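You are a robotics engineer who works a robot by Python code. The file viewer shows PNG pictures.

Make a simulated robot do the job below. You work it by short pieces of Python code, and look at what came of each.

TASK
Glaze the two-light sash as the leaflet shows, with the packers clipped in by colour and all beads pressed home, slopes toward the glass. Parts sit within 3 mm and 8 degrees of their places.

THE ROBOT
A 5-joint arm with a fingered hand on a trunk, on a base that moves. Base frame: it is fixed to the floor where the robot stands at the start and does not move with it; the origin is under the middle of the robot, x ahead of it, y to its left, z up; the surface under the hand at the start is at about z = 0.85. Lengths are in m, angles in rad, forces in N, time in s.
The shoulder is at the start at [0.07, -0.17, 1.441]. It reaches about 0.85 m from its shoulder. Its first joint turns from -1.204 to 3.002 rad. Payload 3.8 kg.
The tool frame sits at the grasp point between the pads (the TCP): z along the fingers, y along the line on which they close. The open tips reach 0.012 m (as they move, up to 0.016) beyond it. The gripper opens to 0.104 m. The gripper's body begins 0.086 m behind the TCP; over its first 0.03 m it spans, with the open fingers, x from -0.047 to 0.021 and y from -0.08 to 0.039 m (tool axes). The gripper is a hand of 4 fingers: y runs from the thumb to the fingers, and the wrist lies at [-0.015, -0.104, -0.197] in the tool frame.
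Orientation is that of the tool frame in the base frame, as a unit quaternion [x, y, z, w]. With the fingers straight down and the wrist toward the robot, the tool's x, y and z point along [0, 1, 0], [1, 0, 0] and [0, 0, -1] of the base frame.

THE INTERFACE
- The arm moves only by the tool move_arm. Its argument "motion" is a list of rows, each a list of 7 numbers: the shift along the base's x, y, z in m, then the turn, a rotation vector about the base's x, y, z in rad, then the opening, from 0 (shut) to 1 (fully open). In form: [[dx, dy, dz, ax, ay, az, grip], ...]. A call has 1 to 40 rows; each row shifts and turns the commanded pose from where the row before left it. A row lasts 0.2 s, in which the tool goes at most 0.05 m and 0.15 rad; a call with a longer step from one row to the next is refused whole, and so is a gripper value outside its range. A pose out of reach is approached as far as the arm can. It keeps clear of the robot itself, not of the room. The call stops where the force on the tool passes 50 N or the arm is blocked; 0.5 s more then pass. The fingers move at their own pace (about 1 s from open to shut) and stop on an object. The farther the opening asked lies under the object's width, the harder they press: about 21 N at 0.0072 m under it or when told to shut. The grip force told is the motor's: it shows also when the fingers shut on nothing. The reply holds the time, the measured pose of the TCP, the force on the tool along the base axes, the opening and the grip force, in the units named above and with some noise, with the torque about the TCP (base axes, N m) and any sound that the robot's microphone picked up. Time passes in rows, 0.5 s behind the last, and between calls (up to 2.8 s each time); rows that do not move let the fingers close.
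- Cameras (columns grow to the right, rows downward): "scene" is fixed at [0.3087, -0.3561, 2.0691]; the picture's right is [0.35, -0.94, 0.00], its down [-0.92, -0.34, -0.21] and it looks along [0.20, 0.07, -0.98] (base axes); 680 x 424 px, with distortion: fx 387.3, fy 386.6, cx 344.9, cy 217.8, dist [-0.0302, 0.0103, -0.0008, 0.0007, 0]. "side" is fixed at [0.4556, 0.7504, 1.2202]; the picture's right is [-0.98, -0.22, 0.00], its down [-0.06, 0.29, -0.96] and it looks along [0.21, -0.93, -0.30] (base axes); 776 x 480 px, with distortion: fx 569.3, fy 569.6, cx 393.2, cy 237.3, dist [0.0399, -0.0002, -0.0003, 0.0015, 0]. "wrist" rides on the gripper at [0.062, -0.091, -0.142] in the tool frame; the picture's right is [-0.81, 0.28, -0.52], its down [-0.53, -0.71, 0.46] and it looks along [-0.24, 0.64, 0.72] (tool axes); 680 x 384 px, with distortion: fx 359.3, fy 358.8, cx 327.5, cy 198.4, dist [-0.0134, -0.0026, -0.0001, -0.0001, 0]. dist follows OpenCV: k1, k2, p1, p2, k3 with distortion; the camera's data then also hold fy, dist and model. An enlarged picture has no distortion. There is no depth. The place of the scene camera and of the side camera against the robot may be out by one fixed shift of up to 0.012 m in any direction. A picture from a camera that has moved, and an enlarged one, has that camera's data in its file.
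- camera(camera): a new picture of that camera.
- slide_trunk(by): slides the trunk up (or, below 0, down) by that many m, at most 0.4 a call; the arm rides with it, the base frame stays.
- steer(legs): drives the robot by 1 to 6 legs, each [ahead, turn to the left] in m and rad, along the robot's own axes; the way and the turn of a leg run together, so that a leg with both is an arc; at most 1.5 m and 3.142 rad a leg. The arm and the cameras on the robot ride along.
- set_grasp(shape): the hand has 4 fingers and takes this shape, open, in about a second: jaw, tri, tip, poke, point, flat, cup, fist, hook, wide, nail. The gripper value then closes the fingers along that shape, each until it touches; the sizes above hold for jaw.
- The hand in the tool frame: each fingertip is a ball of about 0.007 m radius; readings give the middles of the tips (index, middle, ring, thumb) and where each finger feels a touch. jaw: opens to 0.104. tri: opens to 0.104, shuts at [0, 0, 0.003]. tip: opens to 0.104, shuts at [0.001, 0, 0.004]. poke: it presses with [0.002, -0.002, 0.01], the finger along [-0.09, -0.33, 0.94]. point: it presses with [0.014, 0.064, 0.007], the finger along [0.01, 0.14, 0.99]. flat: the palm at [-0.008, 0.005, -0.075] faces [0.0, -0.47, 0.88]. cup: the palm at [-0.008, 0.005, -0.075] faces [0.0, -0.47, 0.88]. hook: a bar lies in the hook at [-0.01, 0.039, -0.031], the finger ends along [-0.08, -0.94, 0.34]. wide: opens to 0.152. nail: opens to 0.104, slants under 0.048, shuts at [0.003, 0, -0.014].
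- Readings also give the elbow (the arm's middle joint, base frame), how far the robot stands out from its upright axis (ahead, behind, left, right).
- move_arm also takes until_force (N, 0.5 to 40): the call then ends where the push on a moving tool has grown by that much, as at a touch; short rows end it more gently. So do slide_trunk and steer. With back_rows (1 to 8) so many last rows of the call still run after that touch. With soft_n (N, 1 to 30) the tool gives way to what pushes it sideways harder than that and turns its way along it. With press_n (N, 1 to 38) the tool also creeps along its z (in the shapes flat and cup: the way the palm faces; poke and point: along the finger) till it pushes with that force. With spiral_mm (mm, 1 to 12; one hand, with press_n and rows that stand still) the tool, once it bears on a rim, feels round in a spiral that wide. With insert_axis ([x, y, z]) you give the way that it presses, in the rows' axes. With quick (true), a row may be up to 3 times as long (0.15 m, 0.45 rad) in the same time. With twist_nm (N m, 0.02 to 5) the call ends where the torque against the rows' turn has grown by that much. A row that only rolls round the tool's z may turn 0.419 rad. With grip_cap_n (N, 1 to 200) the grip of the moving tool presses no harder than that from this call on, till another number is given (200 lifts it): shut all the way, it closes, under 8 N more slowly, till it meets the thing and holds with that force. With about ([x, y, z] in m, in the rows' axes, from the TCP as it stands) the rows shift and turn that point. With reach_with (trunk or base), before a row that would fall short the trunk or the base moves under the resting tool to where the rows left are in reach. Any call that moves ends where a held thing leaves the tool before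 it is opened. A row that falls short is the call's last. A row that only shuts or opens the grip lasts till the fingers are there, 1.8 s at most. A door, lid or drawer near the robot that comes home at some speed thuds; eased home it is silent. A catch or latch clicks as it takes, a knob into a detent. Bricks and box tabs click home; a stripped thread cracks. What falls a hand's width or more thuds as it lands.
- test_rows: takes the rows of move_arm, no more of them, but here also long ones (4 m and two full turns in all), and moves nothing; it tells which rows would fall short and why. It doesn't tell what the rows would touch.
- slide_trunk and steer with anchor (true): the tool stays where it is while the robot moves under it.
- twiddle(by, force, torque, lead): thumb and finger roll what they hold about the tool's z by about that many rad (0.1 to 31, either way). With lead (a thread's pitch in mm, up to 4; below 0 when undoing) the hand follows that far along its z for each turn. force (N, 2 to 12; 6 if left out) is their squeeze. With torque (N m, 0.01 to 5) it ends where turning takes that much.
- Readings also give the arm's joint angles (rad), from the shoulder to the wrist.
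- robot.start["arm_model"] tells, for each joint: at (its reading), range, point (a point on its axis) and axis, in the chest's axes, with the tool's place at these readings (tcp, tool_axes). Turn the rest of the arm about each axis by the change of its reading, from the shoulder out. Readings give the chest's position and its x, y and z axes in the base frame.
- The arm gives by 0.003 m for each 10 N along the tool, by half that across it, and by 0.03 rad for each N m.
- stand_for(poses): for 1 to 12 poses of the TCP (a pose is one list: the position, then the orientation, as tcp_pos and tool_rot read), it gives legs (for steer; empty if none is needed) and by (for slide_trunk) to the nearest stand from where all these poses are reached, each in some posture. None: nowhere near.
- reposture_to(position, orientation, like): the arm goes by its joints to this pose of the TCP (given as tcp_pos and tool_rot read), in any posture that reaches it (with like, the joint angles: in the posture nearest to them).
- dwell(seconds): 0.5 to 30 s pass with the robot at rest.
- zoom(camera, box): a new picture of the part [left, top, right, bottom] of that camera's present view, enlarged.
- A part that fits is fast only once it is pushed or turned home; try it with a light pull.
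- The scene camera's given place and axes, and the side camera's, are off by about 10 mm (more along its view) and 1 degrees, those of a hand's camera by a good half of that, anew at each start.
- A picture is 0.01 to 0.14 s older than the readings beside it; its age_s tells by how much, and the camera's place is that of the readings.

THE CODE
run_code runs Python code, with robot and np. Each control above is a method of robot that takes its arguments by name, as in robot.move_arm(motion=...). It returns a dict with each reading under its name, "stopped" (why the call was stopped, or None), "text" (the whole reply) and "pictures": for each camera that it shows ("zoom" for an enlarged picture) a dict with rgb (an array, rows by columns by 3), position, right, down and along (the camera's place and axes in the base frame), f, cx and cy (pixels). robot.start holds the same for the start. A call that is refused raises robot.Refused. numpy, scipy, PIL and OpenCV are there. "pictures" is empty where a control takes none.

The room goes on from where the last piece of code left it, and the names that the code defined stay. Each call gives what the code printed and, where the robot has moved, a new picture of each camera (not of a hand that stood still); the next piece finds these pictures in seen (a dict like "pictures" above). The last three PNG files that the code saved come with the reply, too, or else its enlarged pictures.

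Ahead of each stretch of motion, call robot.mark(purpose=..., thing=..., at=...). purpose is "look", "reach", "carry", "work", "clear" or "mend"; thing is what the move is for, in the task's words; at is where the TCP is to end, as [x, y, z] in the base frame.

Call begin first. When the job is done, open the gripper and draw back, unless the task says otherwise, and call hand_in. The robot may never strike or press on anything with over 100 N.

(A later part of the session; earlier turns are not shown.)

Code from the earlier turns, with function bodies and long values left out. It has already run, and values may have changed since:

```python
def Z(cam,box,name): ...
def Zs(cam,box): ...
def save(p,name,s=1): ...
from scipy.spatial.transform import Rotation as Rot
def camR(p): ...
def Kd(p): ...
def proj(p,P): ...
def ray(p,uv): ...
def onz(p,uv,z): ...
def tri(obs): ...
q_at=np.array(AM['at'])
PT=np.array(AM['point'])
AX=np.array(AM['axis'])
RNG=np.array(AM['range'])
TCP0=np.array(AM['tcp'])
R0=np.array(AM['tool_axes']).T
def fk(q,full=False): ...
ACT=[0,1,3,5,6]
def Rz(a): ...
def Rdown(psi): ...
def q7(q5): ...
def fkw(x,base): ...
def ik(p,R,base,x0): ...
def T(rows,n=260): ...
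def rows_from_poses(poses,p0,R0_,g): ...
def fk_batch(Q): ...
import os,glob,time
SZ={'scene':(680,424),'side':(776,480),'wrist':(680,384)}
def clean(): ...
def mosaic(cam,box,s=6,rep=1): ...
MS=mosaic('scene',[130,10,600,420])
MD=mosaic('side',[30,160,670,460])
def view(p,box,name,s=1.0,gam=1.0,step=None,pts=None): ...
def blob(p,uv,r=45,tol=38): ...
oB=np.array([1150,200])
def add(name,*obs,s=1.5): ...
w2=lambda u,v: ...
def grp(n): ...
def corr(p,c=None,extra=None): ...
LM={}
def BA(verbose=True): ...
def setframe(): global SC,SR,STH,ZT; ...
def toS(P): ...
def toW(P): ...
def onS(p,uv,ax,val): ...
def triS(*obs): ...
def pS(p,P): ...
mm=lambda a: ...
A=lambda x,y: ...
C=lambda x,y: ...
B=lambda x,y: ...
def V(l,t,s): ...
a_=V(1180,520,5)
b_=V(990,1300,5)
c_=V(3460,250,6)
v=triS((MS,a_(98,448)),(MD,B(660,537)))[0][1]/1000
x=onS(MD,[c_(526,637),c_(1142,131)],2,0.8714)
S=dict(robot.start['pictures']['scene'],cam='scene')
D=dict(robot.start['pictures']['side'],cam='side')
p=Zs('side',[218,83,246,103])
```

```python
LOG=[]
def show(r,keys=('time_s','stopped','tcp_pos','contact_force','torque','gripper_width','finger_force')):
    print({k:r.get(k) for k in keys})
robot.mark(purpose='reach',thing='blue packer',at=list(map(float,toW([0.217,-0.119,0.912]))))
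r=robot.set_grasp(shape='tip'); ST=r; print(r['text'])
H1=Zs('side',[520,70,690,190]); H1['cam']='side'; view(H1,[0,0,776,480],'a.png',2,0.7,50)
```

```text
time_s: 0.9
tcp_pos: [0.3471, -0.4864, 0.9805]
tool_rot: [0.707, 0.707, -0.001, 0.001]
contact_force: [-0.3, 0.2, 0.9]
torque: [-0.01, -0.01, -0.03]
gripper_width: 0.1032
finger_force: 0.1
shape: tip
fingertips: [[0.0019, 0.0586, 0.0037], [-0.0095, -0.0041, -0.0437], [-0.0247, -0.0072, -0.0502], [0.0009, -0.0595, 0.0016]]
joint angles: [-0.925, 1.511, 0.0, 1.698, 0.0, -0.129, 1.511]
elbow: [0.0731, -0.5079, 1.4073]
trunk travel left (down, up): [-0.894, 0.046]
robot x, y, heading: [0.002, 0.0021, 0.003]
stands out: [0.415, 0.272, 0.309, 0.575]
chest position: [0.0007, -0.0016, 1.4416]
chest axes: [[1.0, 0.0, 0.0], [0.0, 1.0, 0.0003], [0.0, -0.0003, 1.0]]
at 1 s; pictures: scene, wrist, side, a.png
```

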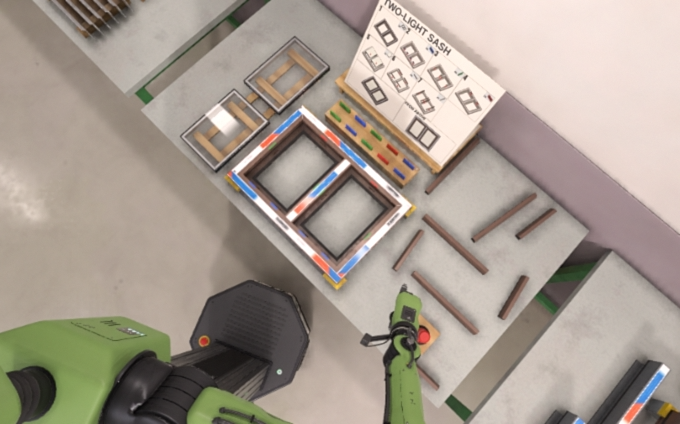

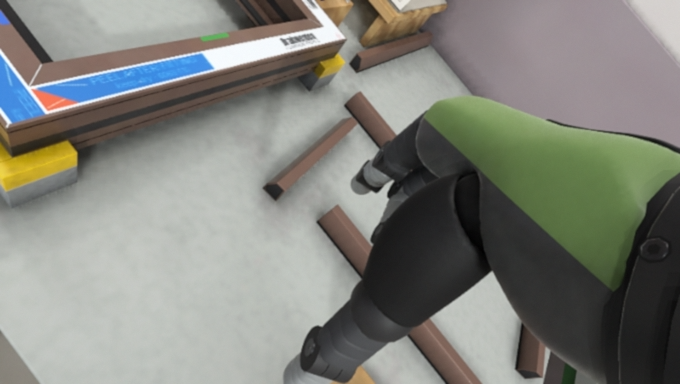

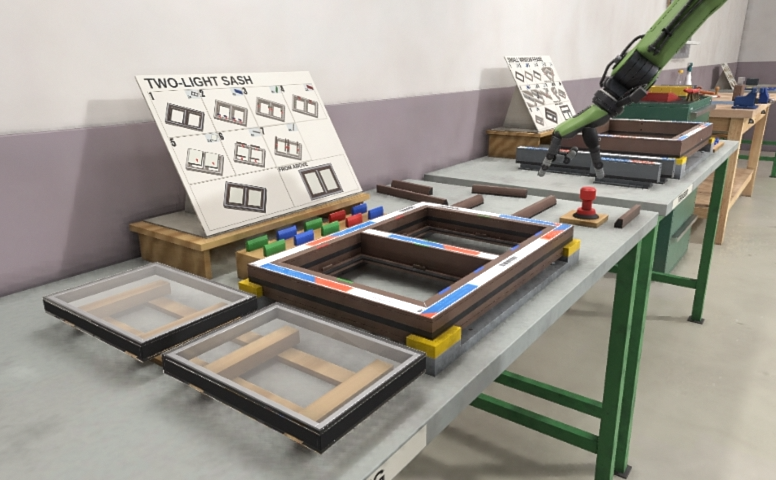

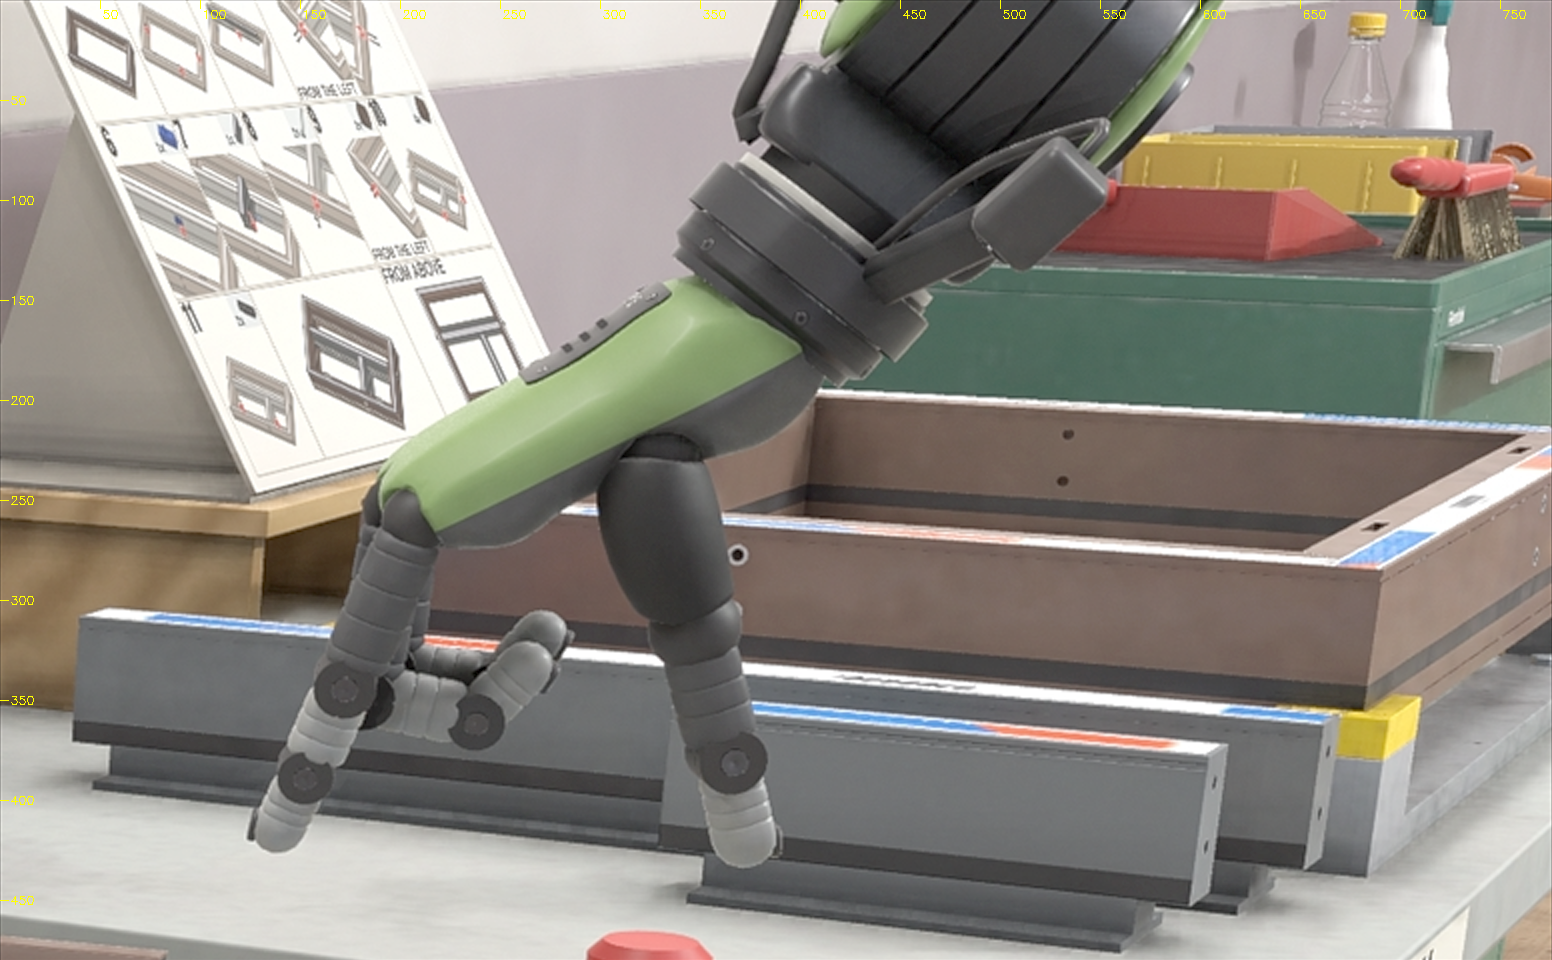

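```python
Bz=Zs('scene',[0,250,330,424]); Bz['cam']='scene'; cb=corr(Bz)
def ony(c,uv,y):
    v=ray(c,uv); o=np.array(c['position']); return o+v*((y-o[1])/v[:,1])[:,None]
pl=np.array([[305,380],[482,450],[613,431]])/2
for z in (1.2,1.25,1.3,1.35,1.4,1.45,1.5):
    print(z,onz(cb,np.array([[305,380],[482,450],[613,431],[515,353],[708,432],[712,515],[432,625],[170,375]])/2,z)[:,:2].round(3).tolist())
print('centre-plane silhouette',ony(cb,np.array([[515,353],[170,375],[0,428]])/2,0.0))
print('column foot',onz(cb,np.array([[900,447],[1122,536]])/2,0.27))
```

```text
1.2 [[0.054, 0.195], [0.055, 0.089], [0.088, 0.027], [0.106, 0.095], [0.106, -0.02], [0.068, -0.041], [-0.032, 0.072], [0.031, 0.264]]
1.25 [[0.069, 0.163], [0.07, 0.063], [0.101, 0.006], [0.118, 0.07], [0.117, -0.04], [0.082, -0.059], [-0.012, 0.047], [0.047, 0.229]]
1.3 [[0.083, 0.132], [0.084, 0.038], [0.114, -0.016], [0.129, 0.044], [0.129, -0.059], [0.096, -0.077], [0.007, 0.023], [0.063, 0.193]]
1.35 [[0.098, 0.1], [0.099, 0.012], [0.126, -0.038], [0.141, 0.018], [0.141, -0.078], [0.11, -0.095], [0.027, -0.001], [0.079, 0.158]]
1.4 [[0.113, 0.069], [0.114, -0.013], [0.139, -0.06], [0.153, -0.008], [0.153, -0.097], [0.124, -0.113], [0.047, -0.026], [0.095, 0.122]]
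1.45 [[0.127, 0.037], [0.128, -0.039], [0.152, -0.082], [0.164, -0.034], [0.164, -0.116], [0.138, -0.131], [0.066, -0.05], [0.111, 0.087]]
1.5 [[0.142, 0.006], [0.143, -0.064], [0.165, -0.104], [0.176, -0.059], [0.176, -0.135], [0.152, -0.149], [0.086, -0.075], [0.127, 0.051]]
centre-plane silhouette [[0.1493 0.     1.3848]
 [0.1498 0.     1.5718]
 [0.1376 0.     1.6232]]
column foot [[-0.0518  0.1295  0.27  ]
 [-0.0516 -0.1366  0.27  ]]
at 1 s; pictures: 131_zoom.png
```

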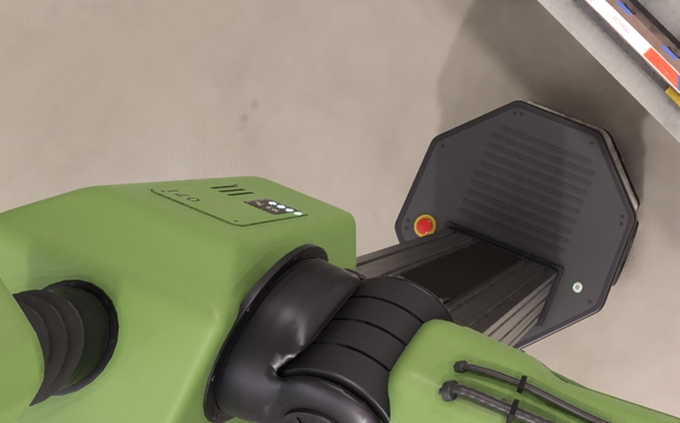

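```python
AXn=np.array([AX[i]/np.linalg.norm(AX[i]) for i in ACT]); PTa=PT[ACT]; qa0=q_at[ACT]
LO=RNG[ACT,0]; HI=RNG[ACT,1]; ZMAX=1.4876
def rod(a,t):
    K=np.array([[0,-a[2],a[1]],[a[2],0,-a[0]],[-a[1],a[0],0]]); return np.eye(3)+np.sin(t)*K+(1-np.cos(t))*K@K
def rz(a): c,s=np.cos(a),np.sin(a); return np.array([[c,-s,0],[s,c,0],[0,0,1.]])
def logR(R):
    v=np.array([R[2,1]-R[1,2],R[0,2]-R[2,0],R[1,0]-R[0,1]])/2; s=np.linalg.norm(v); c=(np.trace(R)-1)/2
    return v if s<1e-9 else v/s*np.arctan2(s,c)
def FK(x,b):
    R=rz(b[2]); t=np.array([b[0],b[1],x[5]]); P=[];Aa=[]
    for k in range(5):
        P.append(R@PTa[k]+t); Aa.append(R@AXn[k]); Ri=rod(AXn[k],x[k]-qa0[k]); t=R@(PTa[k]-Ri@PTa[k])+t; R=R@Ri
    p=R@TCP0+t; P=np.array(P);Aa=np.array(Aa)
    J=np.zeros((6,6)); J[:3,:5]=np.cross(Aa,p-P).T; J[3:,:5]=Aa.T; J[2,5]=1
    return p,R@R0,J,P
WV=np.array([1,1,1,.3,.3,.3])
def IK(p,R,b,x0,it=40,lim=0.03):
    x=np.array(x0,float)
    for i in range(it):
        pp,RR,J,_=FK(x,b); e=np.r_[p-pp,logR(R@RR.T)]*WV; n=np.linalg.norm(e)
        if n<1e-6: break
        Jw=J*WV[:,None]; d=np.linalg.solve(Jw.T@Jw+(1e-7+0.02*n*n)*np.eye(6),Jw.T@e)
        x+=d*min(1,0.4/np.abs(d).max()); x[:5]=np.clip(x[:5],LO+lim,HI-lim)
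    return x,n
def Rt(psi,tau=0,phi=0):
    # psi: heading of tool y (deg); tau>0 leans the hand toward tool -x; phi>0 leans it toward tool -y (back)
    return Rdown(np.radians(psi))@rod([0,1,0],np.radians(tau))@rod([1,0,0],-np.radians(phi))
print(Rt(90,15,0)@[0,0,-1],Rt(90,0,15)@[0,0,-1])
def seg(a,b,n): return a+(b-a)*np.linspace(0,1,n)[:,None]
def env_d(P,low=0.93):
    # clearance of points (sash frame) to table top things, leaflet, wall
    u,v,z=P.T
    d1=np.hypot(np.maximum(-0.216-u,0),np.maximum(z-low,0))
    a=np.array([0.316,0.929]);bq=np.array([0.465,1.19]); t=np.clip((np.c_[u,z]-a)@(bq-a)/np.sum((bq-a)**2),0,1)
    dl=np.linalg.norm(np.c_[u,z]-a-t[:,None]*(bq-a),axis=1); dl[(u>a[0]+(z-a[1])*0.571)&(z<1.19)&(u>0.3)]=0
    d2=np.hypot(dl,np.maximum(np.abs(v)-0.226,0))
    return d1,np.minimum(d2,0.53-u)
def base_clear(b,zc=1.4):
    c=np.array(b[:2]); d=[]
    for vv in(-0.66,-0.80,0.635): d.append(np.hypot(max(-0.2-c[0],0),max(abs(c[1]-vv)-.025,0))-0.30)
    col=np.array([[-.22,.14],[-.22,-.14],[-.05,.14],[-.05,-.14]])@rz(b[2])[:2,:2].T+c; d.append(-0.216-col[:,0].max())
    ch=np.array([[.135,.07],[.135,-.07],[.08,.12],[.08,-.12]])@rz(b[2])[:2,:2].T+c
    d.append(max(-0.216-ch[:,0].max(),zc-0.27-0.93))
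    return min(d)
HANDP=np.array([[-.047,0.02,-.09],[-.047,-.04,-.125],[.02,0.03,-.09],[-.033,.035,-.035],[.024,-.05,-.08],[.075,-.091,-.142],[.062,-.105,-.13],[-.015,-.065,-.15]])
def arm_clear(x,b):
    p,R,J,P=FK(x,b); pts=np.r_[seg(P[1],P[2],5),seg(P[2],P[3],6)]
    d1,d2=env_d(pts); h1,h2=env_d(HANDP@R.T+p,0.85)
    return min(d1.min()-0.055,d2.min()-0.055,h2.min())
SEEDS=[np.array(s) for s in([-0.9,1.5,1.5,0,1.5,1.35],[-0.3,1.2,1.3,0.8,1.0,1.2],[-0.9,1.9,1.2,0.9,0.5,1.2],[0.3,0.05,1.0,-0.6,0,1.35],[0.8,0.3,0.5,-0.6,0,1.25],[-0.8,0.8,1.7,-0.5,1.0,1.35])]
def quality(x,b):
    J=FK(x,b)[2]; Ji=np.linalg.pinv(J)
    return np.abs(Ji[:5,:2]).max(),np.linalg.norm(Ji[5,:2])
def solve(p,R,b,seeds=SEEDS[:3],lift=0.06):
    best=None
    for s in seeds:
        x,e=IK(np.array(p),R,b,s,25,0.08)
        if e<1e-4 and x[5]+lift<ZMAX and x[2]>0.3:
            c=min(arm_clear(x,b),base_clear(b,x[5]))
            if c>0.005: return x,quality(x,b),c
    return None
RACK={'N':0.217,'F':0.2615}; RV=[0.1412,0.0762,0.0112,-0.0538,-0.1188]
PLACE={'b1':(-0.1256,0.1590),'b2':(-0.1256,0.0622),'b3':(-0.1256,-0.0620),'b4':(-0.1256,-0.1587),'g1':(0,0.2011),'g2':(0,0.0196),'g3':(0,-0.0196),'g4':(0,-0.2011),'r1':(0.1256,0.1105),'r2':(0.1256,-0.1105)}
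tg=[((0.2215,RV[4],0.912),Rt(90,10)),((0.266,RV[4],0.912),Rt(90,10)),((0.2215,RV[1],0.912),Rt(90,10)),((0.266,RV[1],0.912),Rt(90,10))]+[((-0.121,PLACE[k][1],0.9),Rt(90,10)) for k in('b4','b3','b2','b1')]
t0=time.time()
for th in (45,60,75,90,105):
  for ub in (-0.46,-0.40,-0.34):
    for vb in (-0.4,-0.3,-0.2,-0.1,0.0,0.1):
        b=(ub,vb,np.radians(th))
        if base_clear(b)<0.01: continue
        res=[solve(p,R,b) for p,R in tg]
        if sum(r is not None for r in res)>=5: print(th,ub,vb,[None if r is None else (round(r[0][5],2),round(r[1][0]),round(r[1][1],1)) for r in res])
print(time.time()-t0)
```

```text
[ 0.2588 -0.      0.9659] [-0.     -0.2588  0.9659]
75 -0.46 -0.2 [(np.float64(1.31), 5, np.float64(1.3)), (np.float64(1.24), 7, np.float64(2.3)), (np.float64(1.19), 6, np.float64(2.0)), (np.float64(1.04), 57, np.float64(23.7)), None, None, (np.float64(1.27), 6, np.float64(1.2)), (np.float64(1.18), 5, np.float64(1.4))]
75 -0.46 -0.1 [(np.float64(1.32), 5, np.float64(1.5)), (np.float64(1.22), 10, np.float64(3.5)), (np.float64(1.28), 5, np.float64(1.4)), (np.float64(1.2), 7, np.float64(2.5)), None, None, (np.float64(1.36), 4, np.float64(0.9)), (np.float64(1.28), 6, np.float64(1.2))]
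90 -0.46 -0.4 [(np.float64(1.28), 5, np.float64(1.6)), (np.float64(1.18), 11, np.float64(4.0)), None, None, (np.float64(1.41), 4, np.float64(0.9)), (np.float64(1.33), 5, np.float64(1.0)), (np.float64(1.24), 4, np.float64(0.9)), (np.float64(1.15), 4, np.float64(1.2))]
90 -0.46 -0.3 [(np.float64(1.33), 5, np.float64(1.5)), (np.float64(1.24), 9, np.float64(3.0)), (np.float64(1.19), 7, np.float64(2.6)), None, None, (np.float64(1.41), 4, np.float64(0.9)), (np.float64(1.31), 5, np.float64(1.0)), (np.float64(1.24), 4, np.float64(0.9))]
90 -0.46 -0.2 [(np.float64(1.34), 5, np.float64(1.6)), None, (np.float64(1.29), 5, np.float64(1.6)), (np.float64(1.19), 11, np.float64(3.9)), None, None, (np.float64(1.39), 4, np.float64(0.9)), (np.float64(1.31), 5, np.float64(1.0))]
90 -0.4 -0.3 [(np.float64(1.4), 4, np.float64(0.9)), (np.float64(1.35), 5, np.float64(1.3)), (np.float64(1.28), 5, np.float64(1.3)), (np.float64(1.22), 6, np.float64(2.0)), None, (np.float64(1.37), 5, np.float64(1.3)), (np.float64(1.27), 6, np.float64(1.1)), (np.float64(1.21), 4, np.float64(0.9))]
90 -0.4 -0.2 [(np.float64(1.42), 4, np.float64(0.9)), (np.float64(1.37), 5, np.float64(1.4)), (np.float64(1.35), 4, np.float64(1.0)), (np.float64(1.31), 5, np.float64(1.4)), None, None, (np.float64(1.35), 6, np.float64(1.4)), (np.float64(1.27), 6, np.float64(1.1))]
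90 -0.4 -0.1 [(np.float64(1.4), 4, np.float64(1.2)), (np.float64(1.34), 6, np.float64(2.1)), (np.float64(1.4), 4, np.float64(0.9)), (np.float64(1.35), 5, np.float64(1.3)), None, None, None, (np.float64(1.35), 6, np.float64(1.4))]
12.56076455116272
at 1 s; pictures: none, as the robot has not moved
```

```python
DOFF=0.0045
def pick_pose(row,i,typ,tau):
    sg=1 if typ=='P' else -1
    return np.array([RACK[row]+sg*DOFF,RV[i],0.912]),Rt(90,sg*tau)
WN={'b':(1,0),'r':(-1,0),'g1':(0,-1),'g3':(0,-1),'g2':(0,1),'g4':(0,1)}  # from wall into the light
def wn(k): return np.array(WN.get(k,WN.get(k[0])),float)
def place_pose(k,typ,tau):
    n=wn(k); sg=1 if typ=='P' else -1
    psi=np.degrees(np.arctan2(n[1],n[0]))+90*sg
    return np.r_[np.array(PLACE[k])+n*DOFF,0.9],Rt(psi,sg*tau)
TG={}
for row in 'NF':
    for i in (1,4): TG[f'{row}{i}P']=pick_pose(row,i,'P',10)
    for i in (0,2): TG[f'{row}{i}P']=pick_pose(row,i,'P',10); TG[f'{row}{i}M']=pick_pose(row,i,'M',18)
    TG[f'{row}3M']=pick_pose(row,3,'M',18)
for k in('b1','b2','b3','b4','g2','g4','g1','g3'): TG[k+'P']=place_pose(k,'P',10)
for k in('r1','r2','g1','g3','g2','g4'): TG[k+'M']=place_pose(k,'M',18)
import multiprocessing as mp; print(mp.cpu_count())
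def evalstand(b):
    out={}
    for k,(p,R) in TG.items():
        rel=rz(-b[2])@(p-np.r_[b[:2],0])
        if not(0.0<rel[0]<0.72 and -0.8<rel[1]<-0.1): continue
        r=solve(p,R,b,SEEDS[:2] if k[0]!='g' else SEEDS[1:3])
        if r is not None and r[1][0]<12 and r[1][1]<3.2: out[k]=(round(float(r[0][5]),2),round(float(r[1][1]),1))
    return out
GRID={}
t0=time.time()
for th in (60,75,90,105,120):
  for ub in (-0.52,-0.48,-0.44,-0.40):
    for vb in np.arange(-0.65,0.21,0.05):
        b=(ub,round(float(vb),2),np.radians(th))
        if base_clear(b)>0.008: GRID[(th,ub,b[1])]=evalstand(b)
print(time.time()-t0)
def stands(keys): return [(s,[g[k] for k in keys]) for s,g in GRID.items() if all(k in g for k in keys)]
print('blue',stands(['N4P','F4P','N1P','F1P','b1P','b2P','b3P','b4P']))
for ks in(['N4P','F4P','b3P','b4P'],['N1P','F1P','b1P','b2P'],['N3M','F3M','r1M','r2M'],['g1M'],['g2P'],['g3M'],['g4P'],['g1P'],['g4M']):
    print(ks,[s for s,_ in stands(ks)])
```

```text
2
44.998066425323486
blue []
['N4P', 'F4P', 'b3P', 'b4P'] [(75, -0.44, -0.35), (90, -0.44, -0.4), (90, -0.4, -0.4), (90, -0.4, -0.35)]
['N1P', 'F1P', 'b1P', 'b2P'] [(75, -0.44, -0.2), (75, -0.44, -0.15), (75, -0.44, -0.1), (90, -0.44, -0.25), (90, -0.44, -0.2), (90, -0.44, -0.15), (90, -0.4, -0.3), (90, -0.4, -0.25), (90, -0.4, -0.2), (90, -0.4, -0.15)]
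['N3M', 'F3M', 'r1M', 'r2M'] [(60, -0.52, -0.2), (60, -0.52, -0.15), (60, -0.52, -0.1), (60, -0.52, -0.05), (60, -0.52, 0.0), (60, -0.52, 0.05), (60, -0.52, 0.1), (60, -0.48, -0.2), (60, -0.48, -0.15), (60, -0.48, -0.1), (60, -0.48, -0.05), (60, -0.48, 0.15), (60, -0.44, -0.2), (60, -0.44, -0.15), (60, -0.44, -0.1), (60, -0.4, -0.15), (75, -0.52, -0.35), (75, -0.52, -0.3), (75, -0.52, -0.25), (75, -0.52, -0.2), (75, -0.48, -0.35), (75, -0.48, -0.3), (75, -0.48, -0.25), (75, -0.44, -0.35), (75, -0.44, -0.3), (75, -0.4, -0.3), (90, -0.52, -0.4), (90, -0.48, -0.4), (90, -0.44, -0.4)]
['g1M'] [(60, -0.52, 0.0), (60, -0.48, 0.0), (60, -0.44, 0.0), (60, -0.4, 0.0), (75, -0.52, -0.15), (75, -0.52, -0.1), (75, -0.48, -0.15), (75, -0.48, -0.1), (75, -0.44, -0.15), (75, -0.44, -0.1), (75, -0.4, -0.15), (75, -0.4, -0.1), (90, -0.52, -0.25), (90, -0.52, -0.2), (90, -0.48, -0.25), (90, -0.48, -0.2), (90, -0.44, -0.3), (90, -0.44, -0.25), (90, -0.44, -0.2), (90, -0.44, -0.15), (90, -0.4, -0.3), (90, -0.4, -0.25), (90, -0.4, -0.2), (90, -0.4, -0.15), (105, -0.52, -0.3), (105, -0.52, -0.25), (105, -0.48, -0.35), (105, -0.48, -0.3), (105, -0.48, -0.25), (105, -0.44, -0.35), (105, -0.44, -0.3), (105, -0.44, -0.25), (120, -0.52, -0.3), (120, -0.48, -0.35), (120, -0.48, -0.3)]
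['g2P'] [(75, -0.44, -0.3), (90, -0.4, -0.4)]
['g3M'] [(60, -0.52, -0.25), (60, -0.52, -0.2), (60, -0.48, -0.25), (60, -0.48, -0.2), (60, -0.44, -0.25), (60, -0.44, -0.2), (60, -0.4, -0.25), (60, -0.4, -0.2), (75, -0.52, -0.35), (75, -0.52, -0.3), (75, -0.48, -0.35), (75, -0.48, -0.3), (75, -0.44, -0.35), (75, -0.44, -0.3), (75, -0.4, -0.35), (75, -0.4, -0.3), (90, -0.52, -0.45), (90, -0.52, -0.4), (90, -0.48, -0.5), (90, -0.48, -0.45), (90, -0.48, -0.4), (90, -0.44, -0.4), (90, -0.4, -0.4), (105, -0.52, -0.5), (105, -0.52, -0.45), (105, -0.48, -0.5), (105, -0.48, -0.45), (120, -0.52, -0.5), (120, -0.48, -0.5)]
['g4P'] []
['g1P'] [(60, -0.52, 0.0), (60, -0.52, 0.05), (60, -0.52, 0.1), (60, -0.52, 0.15), (60, -0.48, 0.05), (60, -0.48, 0.1), (75, -0.52, -0.15), (75, -0.52, -0.1), (75, -0.52, -0.05), (75, -0.52, 0.0), (75, -0.52, 0.05), (75, -0.48, -0.1), (75, -0.48, -0.05), (75, -0.48, 0.0), (75, -0.48, 0.05), (75, -0.44, -0.05), (75, -0.44, 0.0), (75, -0.44, 0.05), (90, -0.52, -0.3), (90, -0.52, -0.25), (90, -0.48, -0.25), (90, -0.48, -0.2), (90, -0.48, -0.15), (90, -0.48, -0.05), (90, -0.48, 0.0), (90, -0.44, -0.25), (90, -0.44, -0.2), (90, -0.44, -0.15), (90, -0.44, -0.1), (90, -0.44, -0.05), (90, -0.44, 0.0), (90, -0.4, -0.15), (90, -0.4, -0.1), (90, -0.4, -0.05), (90, -0.4, 0.0), (105, -0.52, -0.45), (105, -0.52, -0.4), (105, -0.48, -0.4), (105, -0.44, -0.4), (105, -0.44, -0.35)]
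['g4M'] [(60, -0.52, -0.25), (60, -0.52, -0.2), (60, -0.52, -0.15), (60, -0.52, -0.1), (60, -0.48, -0.2), (60, -0.48, -0.15), (60, -0.48, -0.1), (60, -0.44, -0.15), (75, -0.52, -0.35), (75, -0.52, -0.3), (75, -0.48, -0.3), (75, -0.48, -0.25), (75, -0.48, -0.2), (75, -0.48, -0.15), (75, -0.44, -0.25), (75, -0.44, -0.2), (90, -0.52, -0.55), (90, -0.48, -0.5), (90, -0.44, -0.4), (90, -0.4, -0.35), (90, -0.4, -0.3), (90, -0.4, -0.25)]
at 1 s; pictures: none, as the robot has not moved
```

```python
for ub in(-0.40,-0.42,-0.44):
  for vb in(-0.15,-0.2,-0.25,-0.3,-0.35,-0.4):
    g=evalstand((ub,vb,np.pi/2)); print(ub,vb,round(base_clear((ub,vb,np.pi/2)),3),' '.join(f'{k}:{v[0]}/{v[1]}' for k,v in g.items()))
print(solve(*TG['g4M'],(-0.41,-0.3,np.pi/2),SEEDS[1:3]))
print(solve(*TG['g1P'],(-0.41,-0.1,np.pi/2),SEEDS[1:3]))
print(solve(*TG['N1P'],(-0.41,-0.2,np.pi/2)),solve(*TG['b1P'],(-0.41,-0.2,np.pi/2)))
```

```text
-0.4 -0.15 0.044 N1P:1.38/0.9 N4P:1.42/1.0 N0P:1.34/1.0 N0M:1.41/1.0 N2P:1.4/0.9 F1P:1.33/1.3 F4P:1.36/1.6 F0P:1.3/1.4 F0M:1.39/1.0 F2P:1.36/1.3 b1P:1.3/1.4 b2P:1.39/1.2 g1P:1.31/1.9 g1M:1.32/0.7
-0.4 -0.2 0.044 N1P:1.35/1.0 N4P:1.42/0.9 N0P:1.31/1.2 N0M:1.37/0.9 N2P:1.39/0.9 F1P:1.31/1.4 F4P:1.37/1.4 F0P:1.26/1.7 F0M:1.35/0.9 F2P:1.34/1.3 b1P:1.27/1.1 b2P:1.35/1.4 r1M:1.4/1.3 g1M:1.28/1.0
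-0.4 -0.25 0.044 N1P:1.32/1.1 N4P:1.41/0.9 N0P:1.26/1.4 N0M:1.33/0.8 N2P:1.36/1.0 F1P:1.27/1.6 F4P:1.36/1.3 F0P:1.21/2.2 F0M:1.31/0.9 F2P:1.32/1.4 F2M:1.41/1.0 b1P:1.24/1.0 b2P:1.3/1.3 b3P:1.41/1.0 g3P:1.34/1.2 r1M:1.34/0.9 g1M:1.22/1.4 g4M:1.39/1.5
-0.4 -0.3 0.044 N1P:1.28/1.3 N4P:1.4/0.9 N0P:1.21/1.8 N0M:1.29/0.8 N2P:1.33/1.1 N2M:1.39/1.0 F1P:1.22/2.0 F4P:1.35/1.3 F0M:1.27/1.0 F2P:1.28/1.5 F2M:1.37/1.0 F3M:1.43/1.0 b1P:1.21/0.9 b2P:1.26/1.1 b3P:1.37/1.3 g3P:1.34/1.4 r1M:1.31/0.6 g1M:1.13/2.8 g4M:1.39/1.5
-0.4 -0.35 0.044 N1P:1.23/1.7 N4P:1.38/0.9 N0M:1.26/0.8 N2P:1.29/1.3 N2M:1.35/0.8 N3M:1.41/1.0 F4P:1.33/1.3 F0M:1.23/1.1 F2P:1.24/1.8 F2M:1.33/0.9 F3M:1.39/1.0 b1P:1.17/1.0 b2P:1.23/1.0 b3P:1.32/1.4 b4P:1.41/1.0 g3P:1.32/1.7 r1M:1.29/0.4 g4M:1.39/1.5
-0.4 -0.4 0.009 N1P:1.15/2.6 N4P:1.35/1.0 N0M:1.22/1.0 N2P:1.24/1.5 N2M:1.31/0.8 N3M:1.36/0.9 F4P:1.3/1.4 F0M:1.18/1.6 F2P:1.18/2.6 F2M:1.29/0.9 F3M:1.35/0.9 b2P:1.2/0.9 b3P:1.28/1.2 b4P:1.37/1.3 g2P:1.19/1.9 r2M:1.43/1.5 g3M:1.3/0.9
-0.42 -0.15 0.064 N1P:1.36/1.1 N4P:1.39/1.2 N0P:1.33/1.2 N0M:1.4/1.0 N2P:1.38/1.0 F1P:1.31/1.6 F4P:1.32/2.1 F0P:1.27/1.8 F0M:1.38/1.0 F2P:1.33/1.5 b1P:1.32/1.2 b2P:1.41/1.0 g1P:1.34/1.6 g1M:1.32/0.7 g2M:1.41/1.4
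-0.42 -0.2 0.064 N1P:1.34/1.1 N4P:1.4/1.1 N0P:1.29/1.4 N0M:1.36/0.9 N2P:1.37/1.0 F1P:1.28/1.7 F4P:1.34/1.7 F0P:1.23/2.2 F0M:1.34/1.0 F2P:1.31/1.5 b1P:1.28/1.1 b2P:1.36/1.2 g1P:1.31/2.1 r1M:1.4/1.2 g1M:1.28/1.0
-0.42 -0.25 0.064 N1P:1.3/1.3 N4P:1.39/1.0 N0P:1.24/1.7 N0M:1.32/0.8 N2P:1.34/1.1 F1P:1.24/2.0 F4P:1.34/1.6 F0M:1.3/1.0 F2P:1.29/1.6 F2M:1.4/1.0 b1P:1.25/0.9 b2P:1.32/1.2 b3P:1.43/0.9 g3P:1.36/1.1 r1M:1.35/0.8 g1M:1.22/1.4 g4M:1.41/1.4
-0.42 -0.3 0.064 N1P:1.26/1.5 N4P:1.38/1.0 N0P:1.18/2.4 N0M:1.28/0.8 N2P:1.31/1.2 N2M:1.39/1.0 F1P:1.18/2.8 F4P:1.33/1.5 F0M:1.26/1.1 F2P:1.25/1.9 F2M:1.36/1.0 F3M:1.41/1.0 b1P:1.22/0.9 b2P:1.28/1.1 b3P:1.39/1.1 g3P:1.36/1.2 r1M:1.31/0.6 g1M:1.12/2.9 g4M:1.42/1.3
-0.42 -0.35 0.06 N1P:1.2/2.1 N4P:1.36/1.1 N0M:1.25/1.0 N2P:1.27/1.5 N2M:1.34/0.9 N3M:1.4/1.0 F4P:1.31/1.6 F0M:1.21/1.4 F2P:1.2/2.5 F2M:1.32/1.0 F3M:1.37/1.0 b1P:1.18/1.0 b2P:1.25/0.9 b3P:1.34/1.2 b4P:1.42/0.9 g3P:1.35/1.4 r1M:1.28/0.5 g4M:1.41/1.4
-0.42 -0.4 0.022 N4P:1.33/1.2 N0M:1.21/1.2 N2P:1.22/1.9 N2M:1.31/0.8 N3M:1.36/0.9 F4P:1.28/1.7 F0M:1.16/2.0 F2M:1.28/1.0 F3M:1.33/1.0 b1P:1.13/1.3 b2P:1.22/0.9 b3P:1.3/1.1 b4P:1.38/1.1 g2P:1.19/1.9 g3P:1.32/1.8 r1M:1.26/0.5 r2M:1.42/1.3 g3M:1.3/0.9 g4M:1.4/1.5
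-0.44 -0.15 0.084 N1P:1.34/1.2 N4P:1.37/1.5 N0P:1.3/1.4 N0M:1.39/1.0 N2P:1.36/1.2 F1P:1.27/2.0 F0P:1.23/2.4 F0M:1.36/1.1 F2P:1.3/2.0 b1P:1.34/1.1 b2P:1.42/0.9 g1P:1.37/1.4 g1M:1.32/0.8
-0.44 -0.2 0.084 N1P:1.31/1.3 N4P:1.37/1.3 N0P:1.27/1.6 N0M:1.35/0.9 N2P:1.35/1.2 F1P:1.24/2.3 F4P:1.3/2.4 F0M:1.33/1.1 F2P:1.28/2.0 F2M:1.42/1.1 b1P:1.3/1.0 b2P:1.38/1.0 g1P:1.34/1.7 r1M:1.39/1.1 g1M:1.28/1.0 g2M:1.41/1.4
-0.44 -0.25 0.084 N1P:1.28/1.5 N4P:1.37/1.2 N0P:1.21/2.1 N0M:1.31/0.9 N2P:1.32/1.3 N2M:1.42/1.0 F1P:1.2/2.9 F4P:1.3/2.1 F0M:1.28/1.1 F2P:1.25/2.2 F2M:1.39/1.1 b1P:1.26/0.9 b2P:1.34/1.1 g1P:1.28/2.6 g3P:1.38/1.1 r1M:1.35/0.8 g1M:1.22/1.5
-0.44 -0.3 0.084 N1P:1.23/1.9 N4P:1.36/1.2 N0M:1.27/0.9 N2P:1.29/1.5 N2M:1.38/1.0 F4P:1.29/2.0 F0M:1.24/1.3 F2P:1.21/2.7 F2M:1.35/1.1 F3M:1.4/1.1 b1P:1.23/0.9 b2P:1.3/1.0 b3P:1.4/1.0 g3P:1.39/1.1 r1M:1.31/0.6 g1M:1.12/3.1
-0.44 -0.35 0.073 N1P:1.16/2.9 N4P:1.34/1.2 N0M:1.23/1.1 N2P:1.25/1.8 N2M:1.34/0.9 N3M:1.39/1.0 F4P:1.27/2.0 F0M:1.19/1.7 F2M:1.31/1.1 F3M:1.36/1.1 b1P:1.19/1.0 b2P:1.26/0.9 b3P:1.36/1.1 g3P:1.38/1.3 r1M:1.28/0.6
-0.44 -0.4 0.036 N4P:1.31/1.4 N0M:1.19/1.5 N2P:1.19/2.4 N2M:1.3/0.9 N3M:1.35/0.9 F4P:1.24/2.3 F0M:1.12/3.1 F2M:1.27/1.2 F3M:1.32/1.1 b1P:1.14/1.3 b2P:1.23/0.9 b3P:1.32/1.1 b4P:1.4/1.0 g3P:1.35/1.6 r1M:1.26/0.6 r2M:1.42/1.2 g3M:1.3/0.9 g4M:1.42/1.3
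(array([-0.8098,  0.708 ,  2.1479, -1.7584,  1.8851,  1.407 ]), (np.float64(6.340438804866713), np.float64(1.3787282692164629)), np.float64(0.053999999999999965))
(array([-0.4875,  0.7622,  2.1966, -1.6835,  2.0092,  1.3472]), (np.float64(6.255536444442984), np.float64(1.3921631468587516)), np.float64(0.053999999999999965))
(array([-0.9345,  1.4513,  1.0121,  0.6989,  1.556 ,  1.3444]), (np.float64(4.160144235125453), np.float64(1.0726032947775037)), np.float64(0.053999999999999965)) (array([-0.8942,  1.7367,  2.3072, -0.5953,  1.8443,  1.2761]), (np.float64(5.767249020356236), np.float64(1.1101254014845383)), np.float64(0.053999999999999965))
at 1 s; pictures: none, as the robot has not moved
```

```python
def RS(r): return SR.T@Rot.from_quat(r['tool_rot']).as_matrix()
BH=[]
def upd(r,newbase=False):
    global ST,X,BASE,BH
    ST=r; q=np.array(r['joint angles'])[ACT]
    ax=np.array(r['chest axes']); th=np.arctan2(ax[0][1],ax[0][0])-STH
    c=toS(r['chest position'])
    p,R,_,_=FK(np.r_[q,0],(0,0,th)); c2=toS(r['tcp_pos'])-p
    if newbase: BH=[]
    BH.append(np.r_[(c[:2]+c2[:2])/2,th]); BASE=np.mean(BH,0)
    X=np.r_[q,(c[2]+c2[2])/2]
    LOG.append({k:v for k,v in r.items() if k not in('pictures',)})
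    return r
def rep(r=None,tag=''):
    r=r or ST; R=RS(r)
    print(tag,'t',r['time_s'],'tcp',mm(toS(r['tcp_pos'])),'fk',mm(FK(X,BASE)[0]),'F',(SR.T@np.array(r['contact_force'])).round(1),'w',r['gripper_width'],'g',r['finger_force'],'zc',round(X[5],4),r['stopped'] or '',{k:v for k,v in r.items() if 'sound' in k or 'touch' in k or 'hear' in k} or '')
def mark(purpose,thing,at): robot.mark(purpose=purpose,thing=thing,at=[float(a) for a in toW(at)])
upd(ST,True); print(BASE,np.degrees(BASE[2]),X)
dth=np.pi/2-BASE[2]; Rr=(-0.41-BASE[0])/(1-np.sin(BASE[2])); print(Rr*dth,dth)
mark('reach','blue packer',[0.2215,RV[4],0.912])
r=robot.steer(legs=[[float(Rr*dth),float(dth)]]); upd(r,True); print(r['text']); print(BASE,np.degrees(BASE[2])); rep()
```

```text
[-0.6101 -0.0992  0.415 ] 23.77794641736548 [-0.925   1.511   1.698  -0.129   1.511   1.4412]
0.3875196365848426 1.1557928724490791
time_s: 4.3
tcp_pos: [0.8792, 0.3497, 0.9814]
tool_rot: [0.186, 0.983, 0.0, 0.001]
contact_force: [-0.4, 0.0, -0.1]
torque: [-0.01, 0.02, -0.01]
gripper_width: 0.1042
finger_force: 0.0
shape: tip
fingertips: [[0.0004, 0.0596, 0.0022], [-0.0093, -0.0039, -0.0466], [-0.0248, -0.0065, -0.0551], [0.0005, -0.0591, 0.0021]]
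joint angles: [-0.925, 1.515, 0.0, 1.698, 0.0, -0.127, 1.515]
elbow: [0.7955, 0.0821, 1.4047]
trunk travel left (down, up): [-0.893, 0.047]
robot x, y, heading: [0.2967, 0.2032, 1.199]
stands out: [0.415, 0.272, 0.309, 0.575]
chest position: [0.2974, 0.2025, 1.4395]
chest axes: [[0.3639, 0.9314, 0.0007], [-0.9314, 0.3639, 0.0004], [0.0001, -0.0008, 1.0]]
cut short: leg 1
[-0.4189  0.2065  1.6133] 92.43725112338005
 t 4.3 tcp [ 53.3 575.8 981.4] fk [ 52.5 575.8 980.8] F [-0.4 -0.2 -0.1] w 0.1042 g 0.0 zc 1.4401
at 4 s; pictures: scene, wrist, side
```

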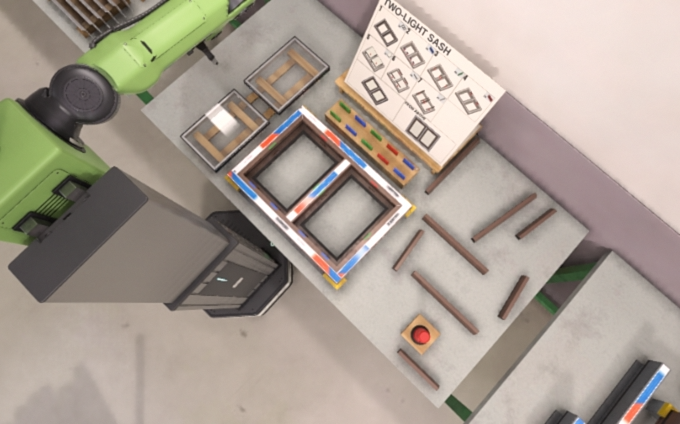

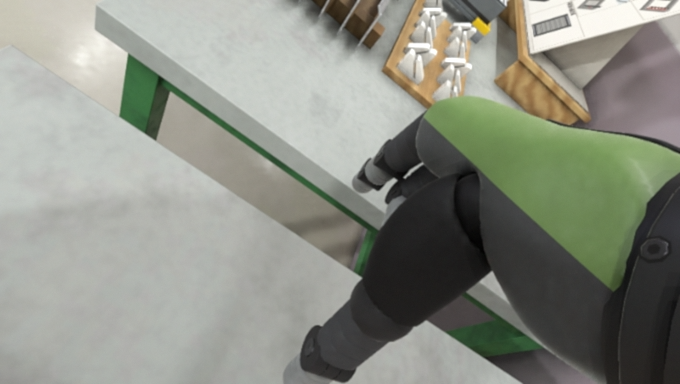

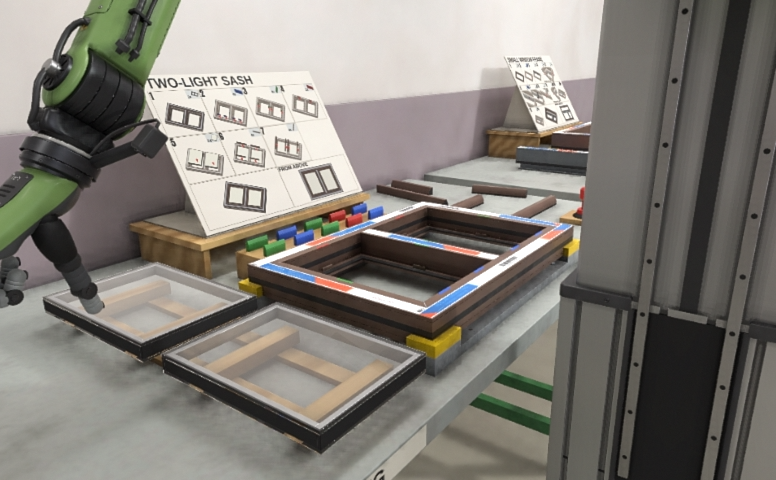

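```python
def ZZ(cam,box):
    p=Zs(cam,[int(round(v)) for v in box]); p['cam']=cam; return p
def look(cam,P,zoom=6):
    # enlarged picture centred on sash-frame point P
    base=dict(robot.start['pictures'][cam],cam=cam) if cam!='wrist' else dict(robot.camera(camera='wrist')['pictures']['wrist'],cam='wrist')
    W,H=SZ[cam]; u,v=pS(base,P)[0]; w,h=W/zoom/2,H/zoom/2
    u=min(max(u,w),W-w);v=min(max(v,h),H-h)
    return ZZ(cam,[u-w,v-h,u+w,v+h])
def tips(r=None):
    r=r or ST; return toS(r['tcp_pos'])+np.array(r['fingertips'])@RS(r).T
MS2=mosaic('scene',[385,300,485,410])
p=look('side',tips()[3],5); PT1=p; print(pS(p,tips()[3]))
view(p,[0,0,776,480],'a.png',1.5,0.8,50,pS(p,tips()[3]))
view(MS2,[0,0,600,660],'b.png',1.6,0.8,50)
```

```text
[[387.1449 237.6433]]
at 4 s; pictures: a.png, b.png
```

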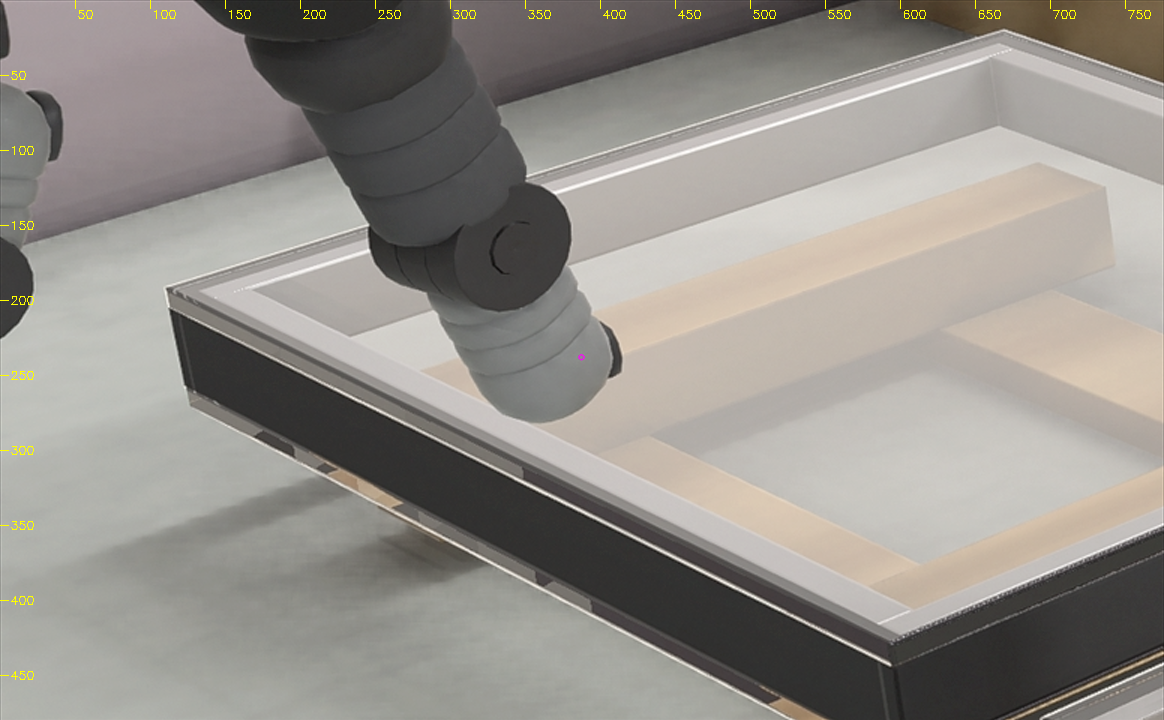

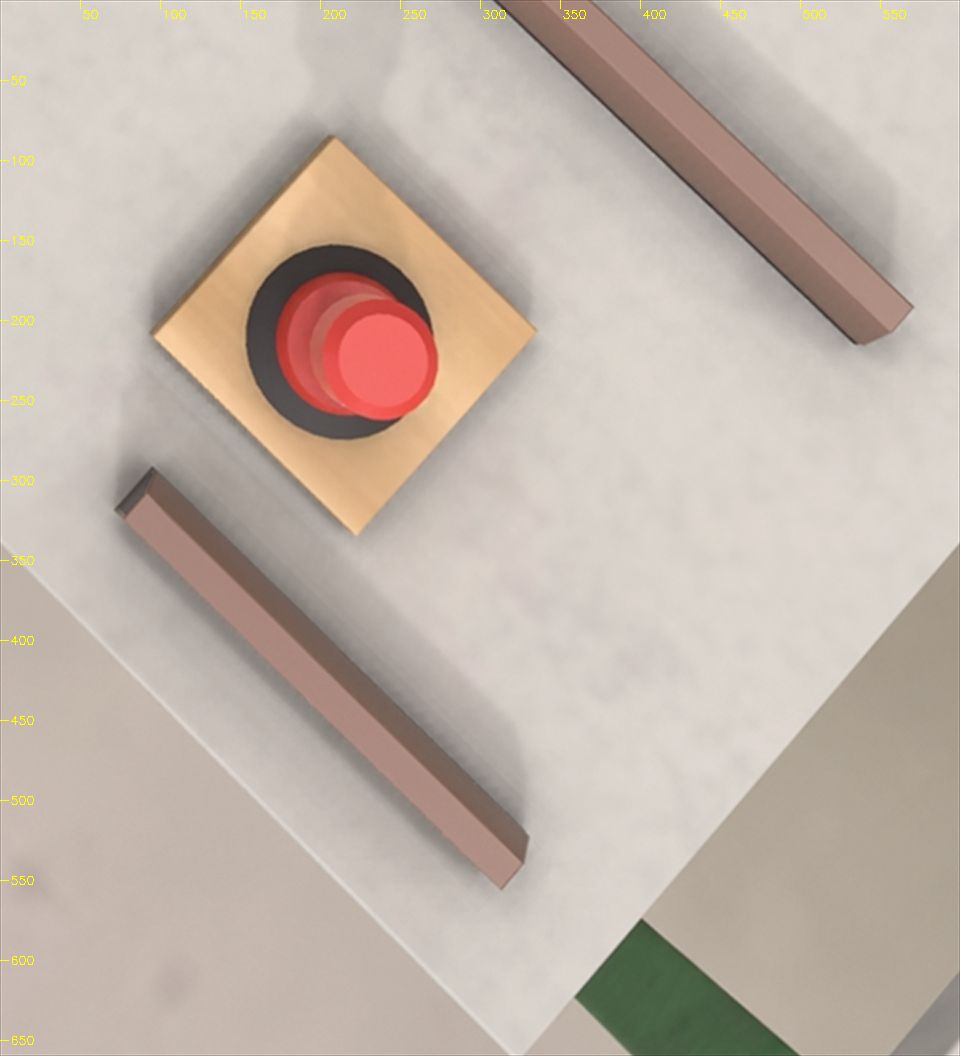

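```python
KN1=(PT1,(360.5,235),toW(tips()[3]),.001)
def drive(legs):
    r=robot.steer(legs=[[float(a),float(b)] for a,b in legs]); upd(r,True)
    print('base',BASE[:2],np.degrees(BASE[2]).round(2),[l for l in r['text'].split('\n') if 'cut' in l or 'stop' in l or 'bump' in l]); rep(); return r
r=drive([[-0.575,np.pi/2-BASE[2]]]); print(r['text'])
```

```text
base [-0.4078 -0.37  ] 90.0 []
 t 7.8 tcp [ 78.2 -21.2 980.8] fk [ 78.8 -21.6 980.7] F [-0.9  1.  -1.5] w 0.1042 g 0.0 zc 1.4404  
time_s: 7.8
tcp_pos: [0.6613, -0.2066, 0.9808]
tool_rot: [0.206, 0.978, 0.0, 0.0]
contact_force: [-0.4, 1.3, -1.5]
torque: [0.02, 0.02, -0.01]
gripper_width: 0.1042
finger_force: 0.0
shape: tip
fingertips: [[0.0004, 0.0596, 0.0022], [-0.0093, -0.0039, -0.0466], [-0.0248, -0.0065, -0.0551], [0.0005, -0.0591, 0.0021]]
joint angles: [-0.925, 1.513, 0.0, 1.698, 0.0, -0.127, 1.513]
elbow: [0.5681, -0.4692, 1.404]
trunk travel left (down, up): [-0.893, 0.047]
robot x, y, heading: [0.0753, -0.3333, 1.158]
stands out: [0.417, 0.272, 0.309, 0.575]
chest position: [0.0763, -0.3306, 1.4403]
chest axes: [[0.4032, 0.9151, -0.0007], [-0.9151, 0.4032, 0.0003], [0.0005, 0.0005, 1.0]]
at 8 s; pictures: scene, wrist, side
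```

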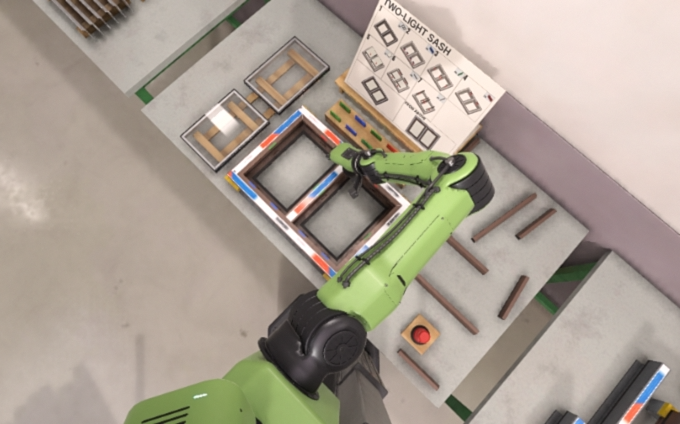

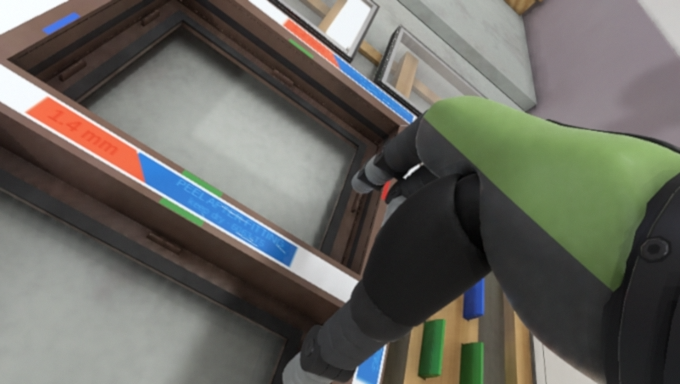

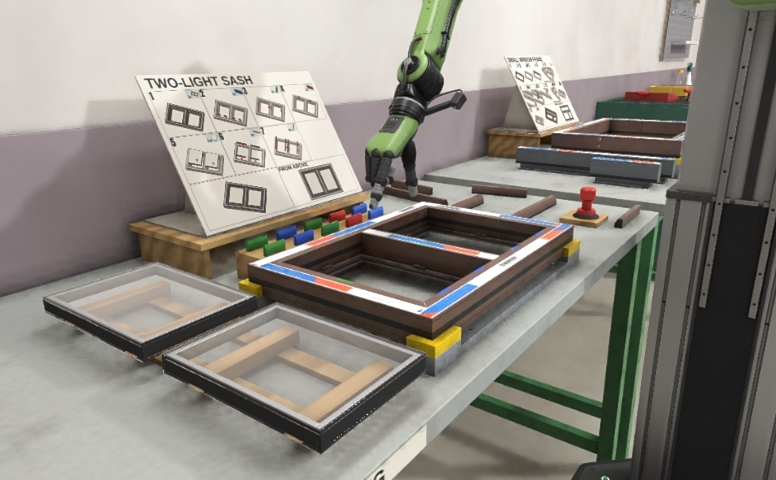

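```python
W1=ZZ('wrist',[0,0,440,248]); 
names=['b1','g1','g2','g3','iNL','iFL','tFL','tNL','pB_FR','pA_FR']
uv=proj(corr(W1),[LM[n] for n in names]); print(dict(zip(names,uv.round(1).tolist())))
view(W1,[0,0,680,384],'a.png',2,0.8,50,uv)
tp=tips(); PT2=look('side',tp[[0,3]].mean(0)); view(PT2,[200,0,600,400],'b.png',2.5,0.8,50,pS(PT2,tp[[0,3]])); print(pS(PT2,tp[[0,3]]))
PT3=look('scene',tp[0]+[0,-0.05,0.05]); view(PT3,[0,0,680,423],'c.png',2,0.8,50,pS(PT3,tp[[0,3]])); print(pS(PT3,tp[[0,3]]))
```

```text
{'b1': [230.0, -35.1], 'g1': [464.8, 78.5], 'g2': [314.3, 285.2], 'g3': [282.0, 328.7], 'iNL': [280.8, -56.7], 'iFL': [616.0, 196.1], 'tFL': [632.9, 195.9], 'tNL': [273.5, -78.1], 'pB_FR': [544.8, 96.0], 'pA_FR': [789.1, 286.7]}
[[263.1946 283.0849]
 [502.038  203.8332]]
[[270.0577 180.8193]
 [440.1478 339.0376]]
at 8 s; pictures: a.png, b.png, c.png
```

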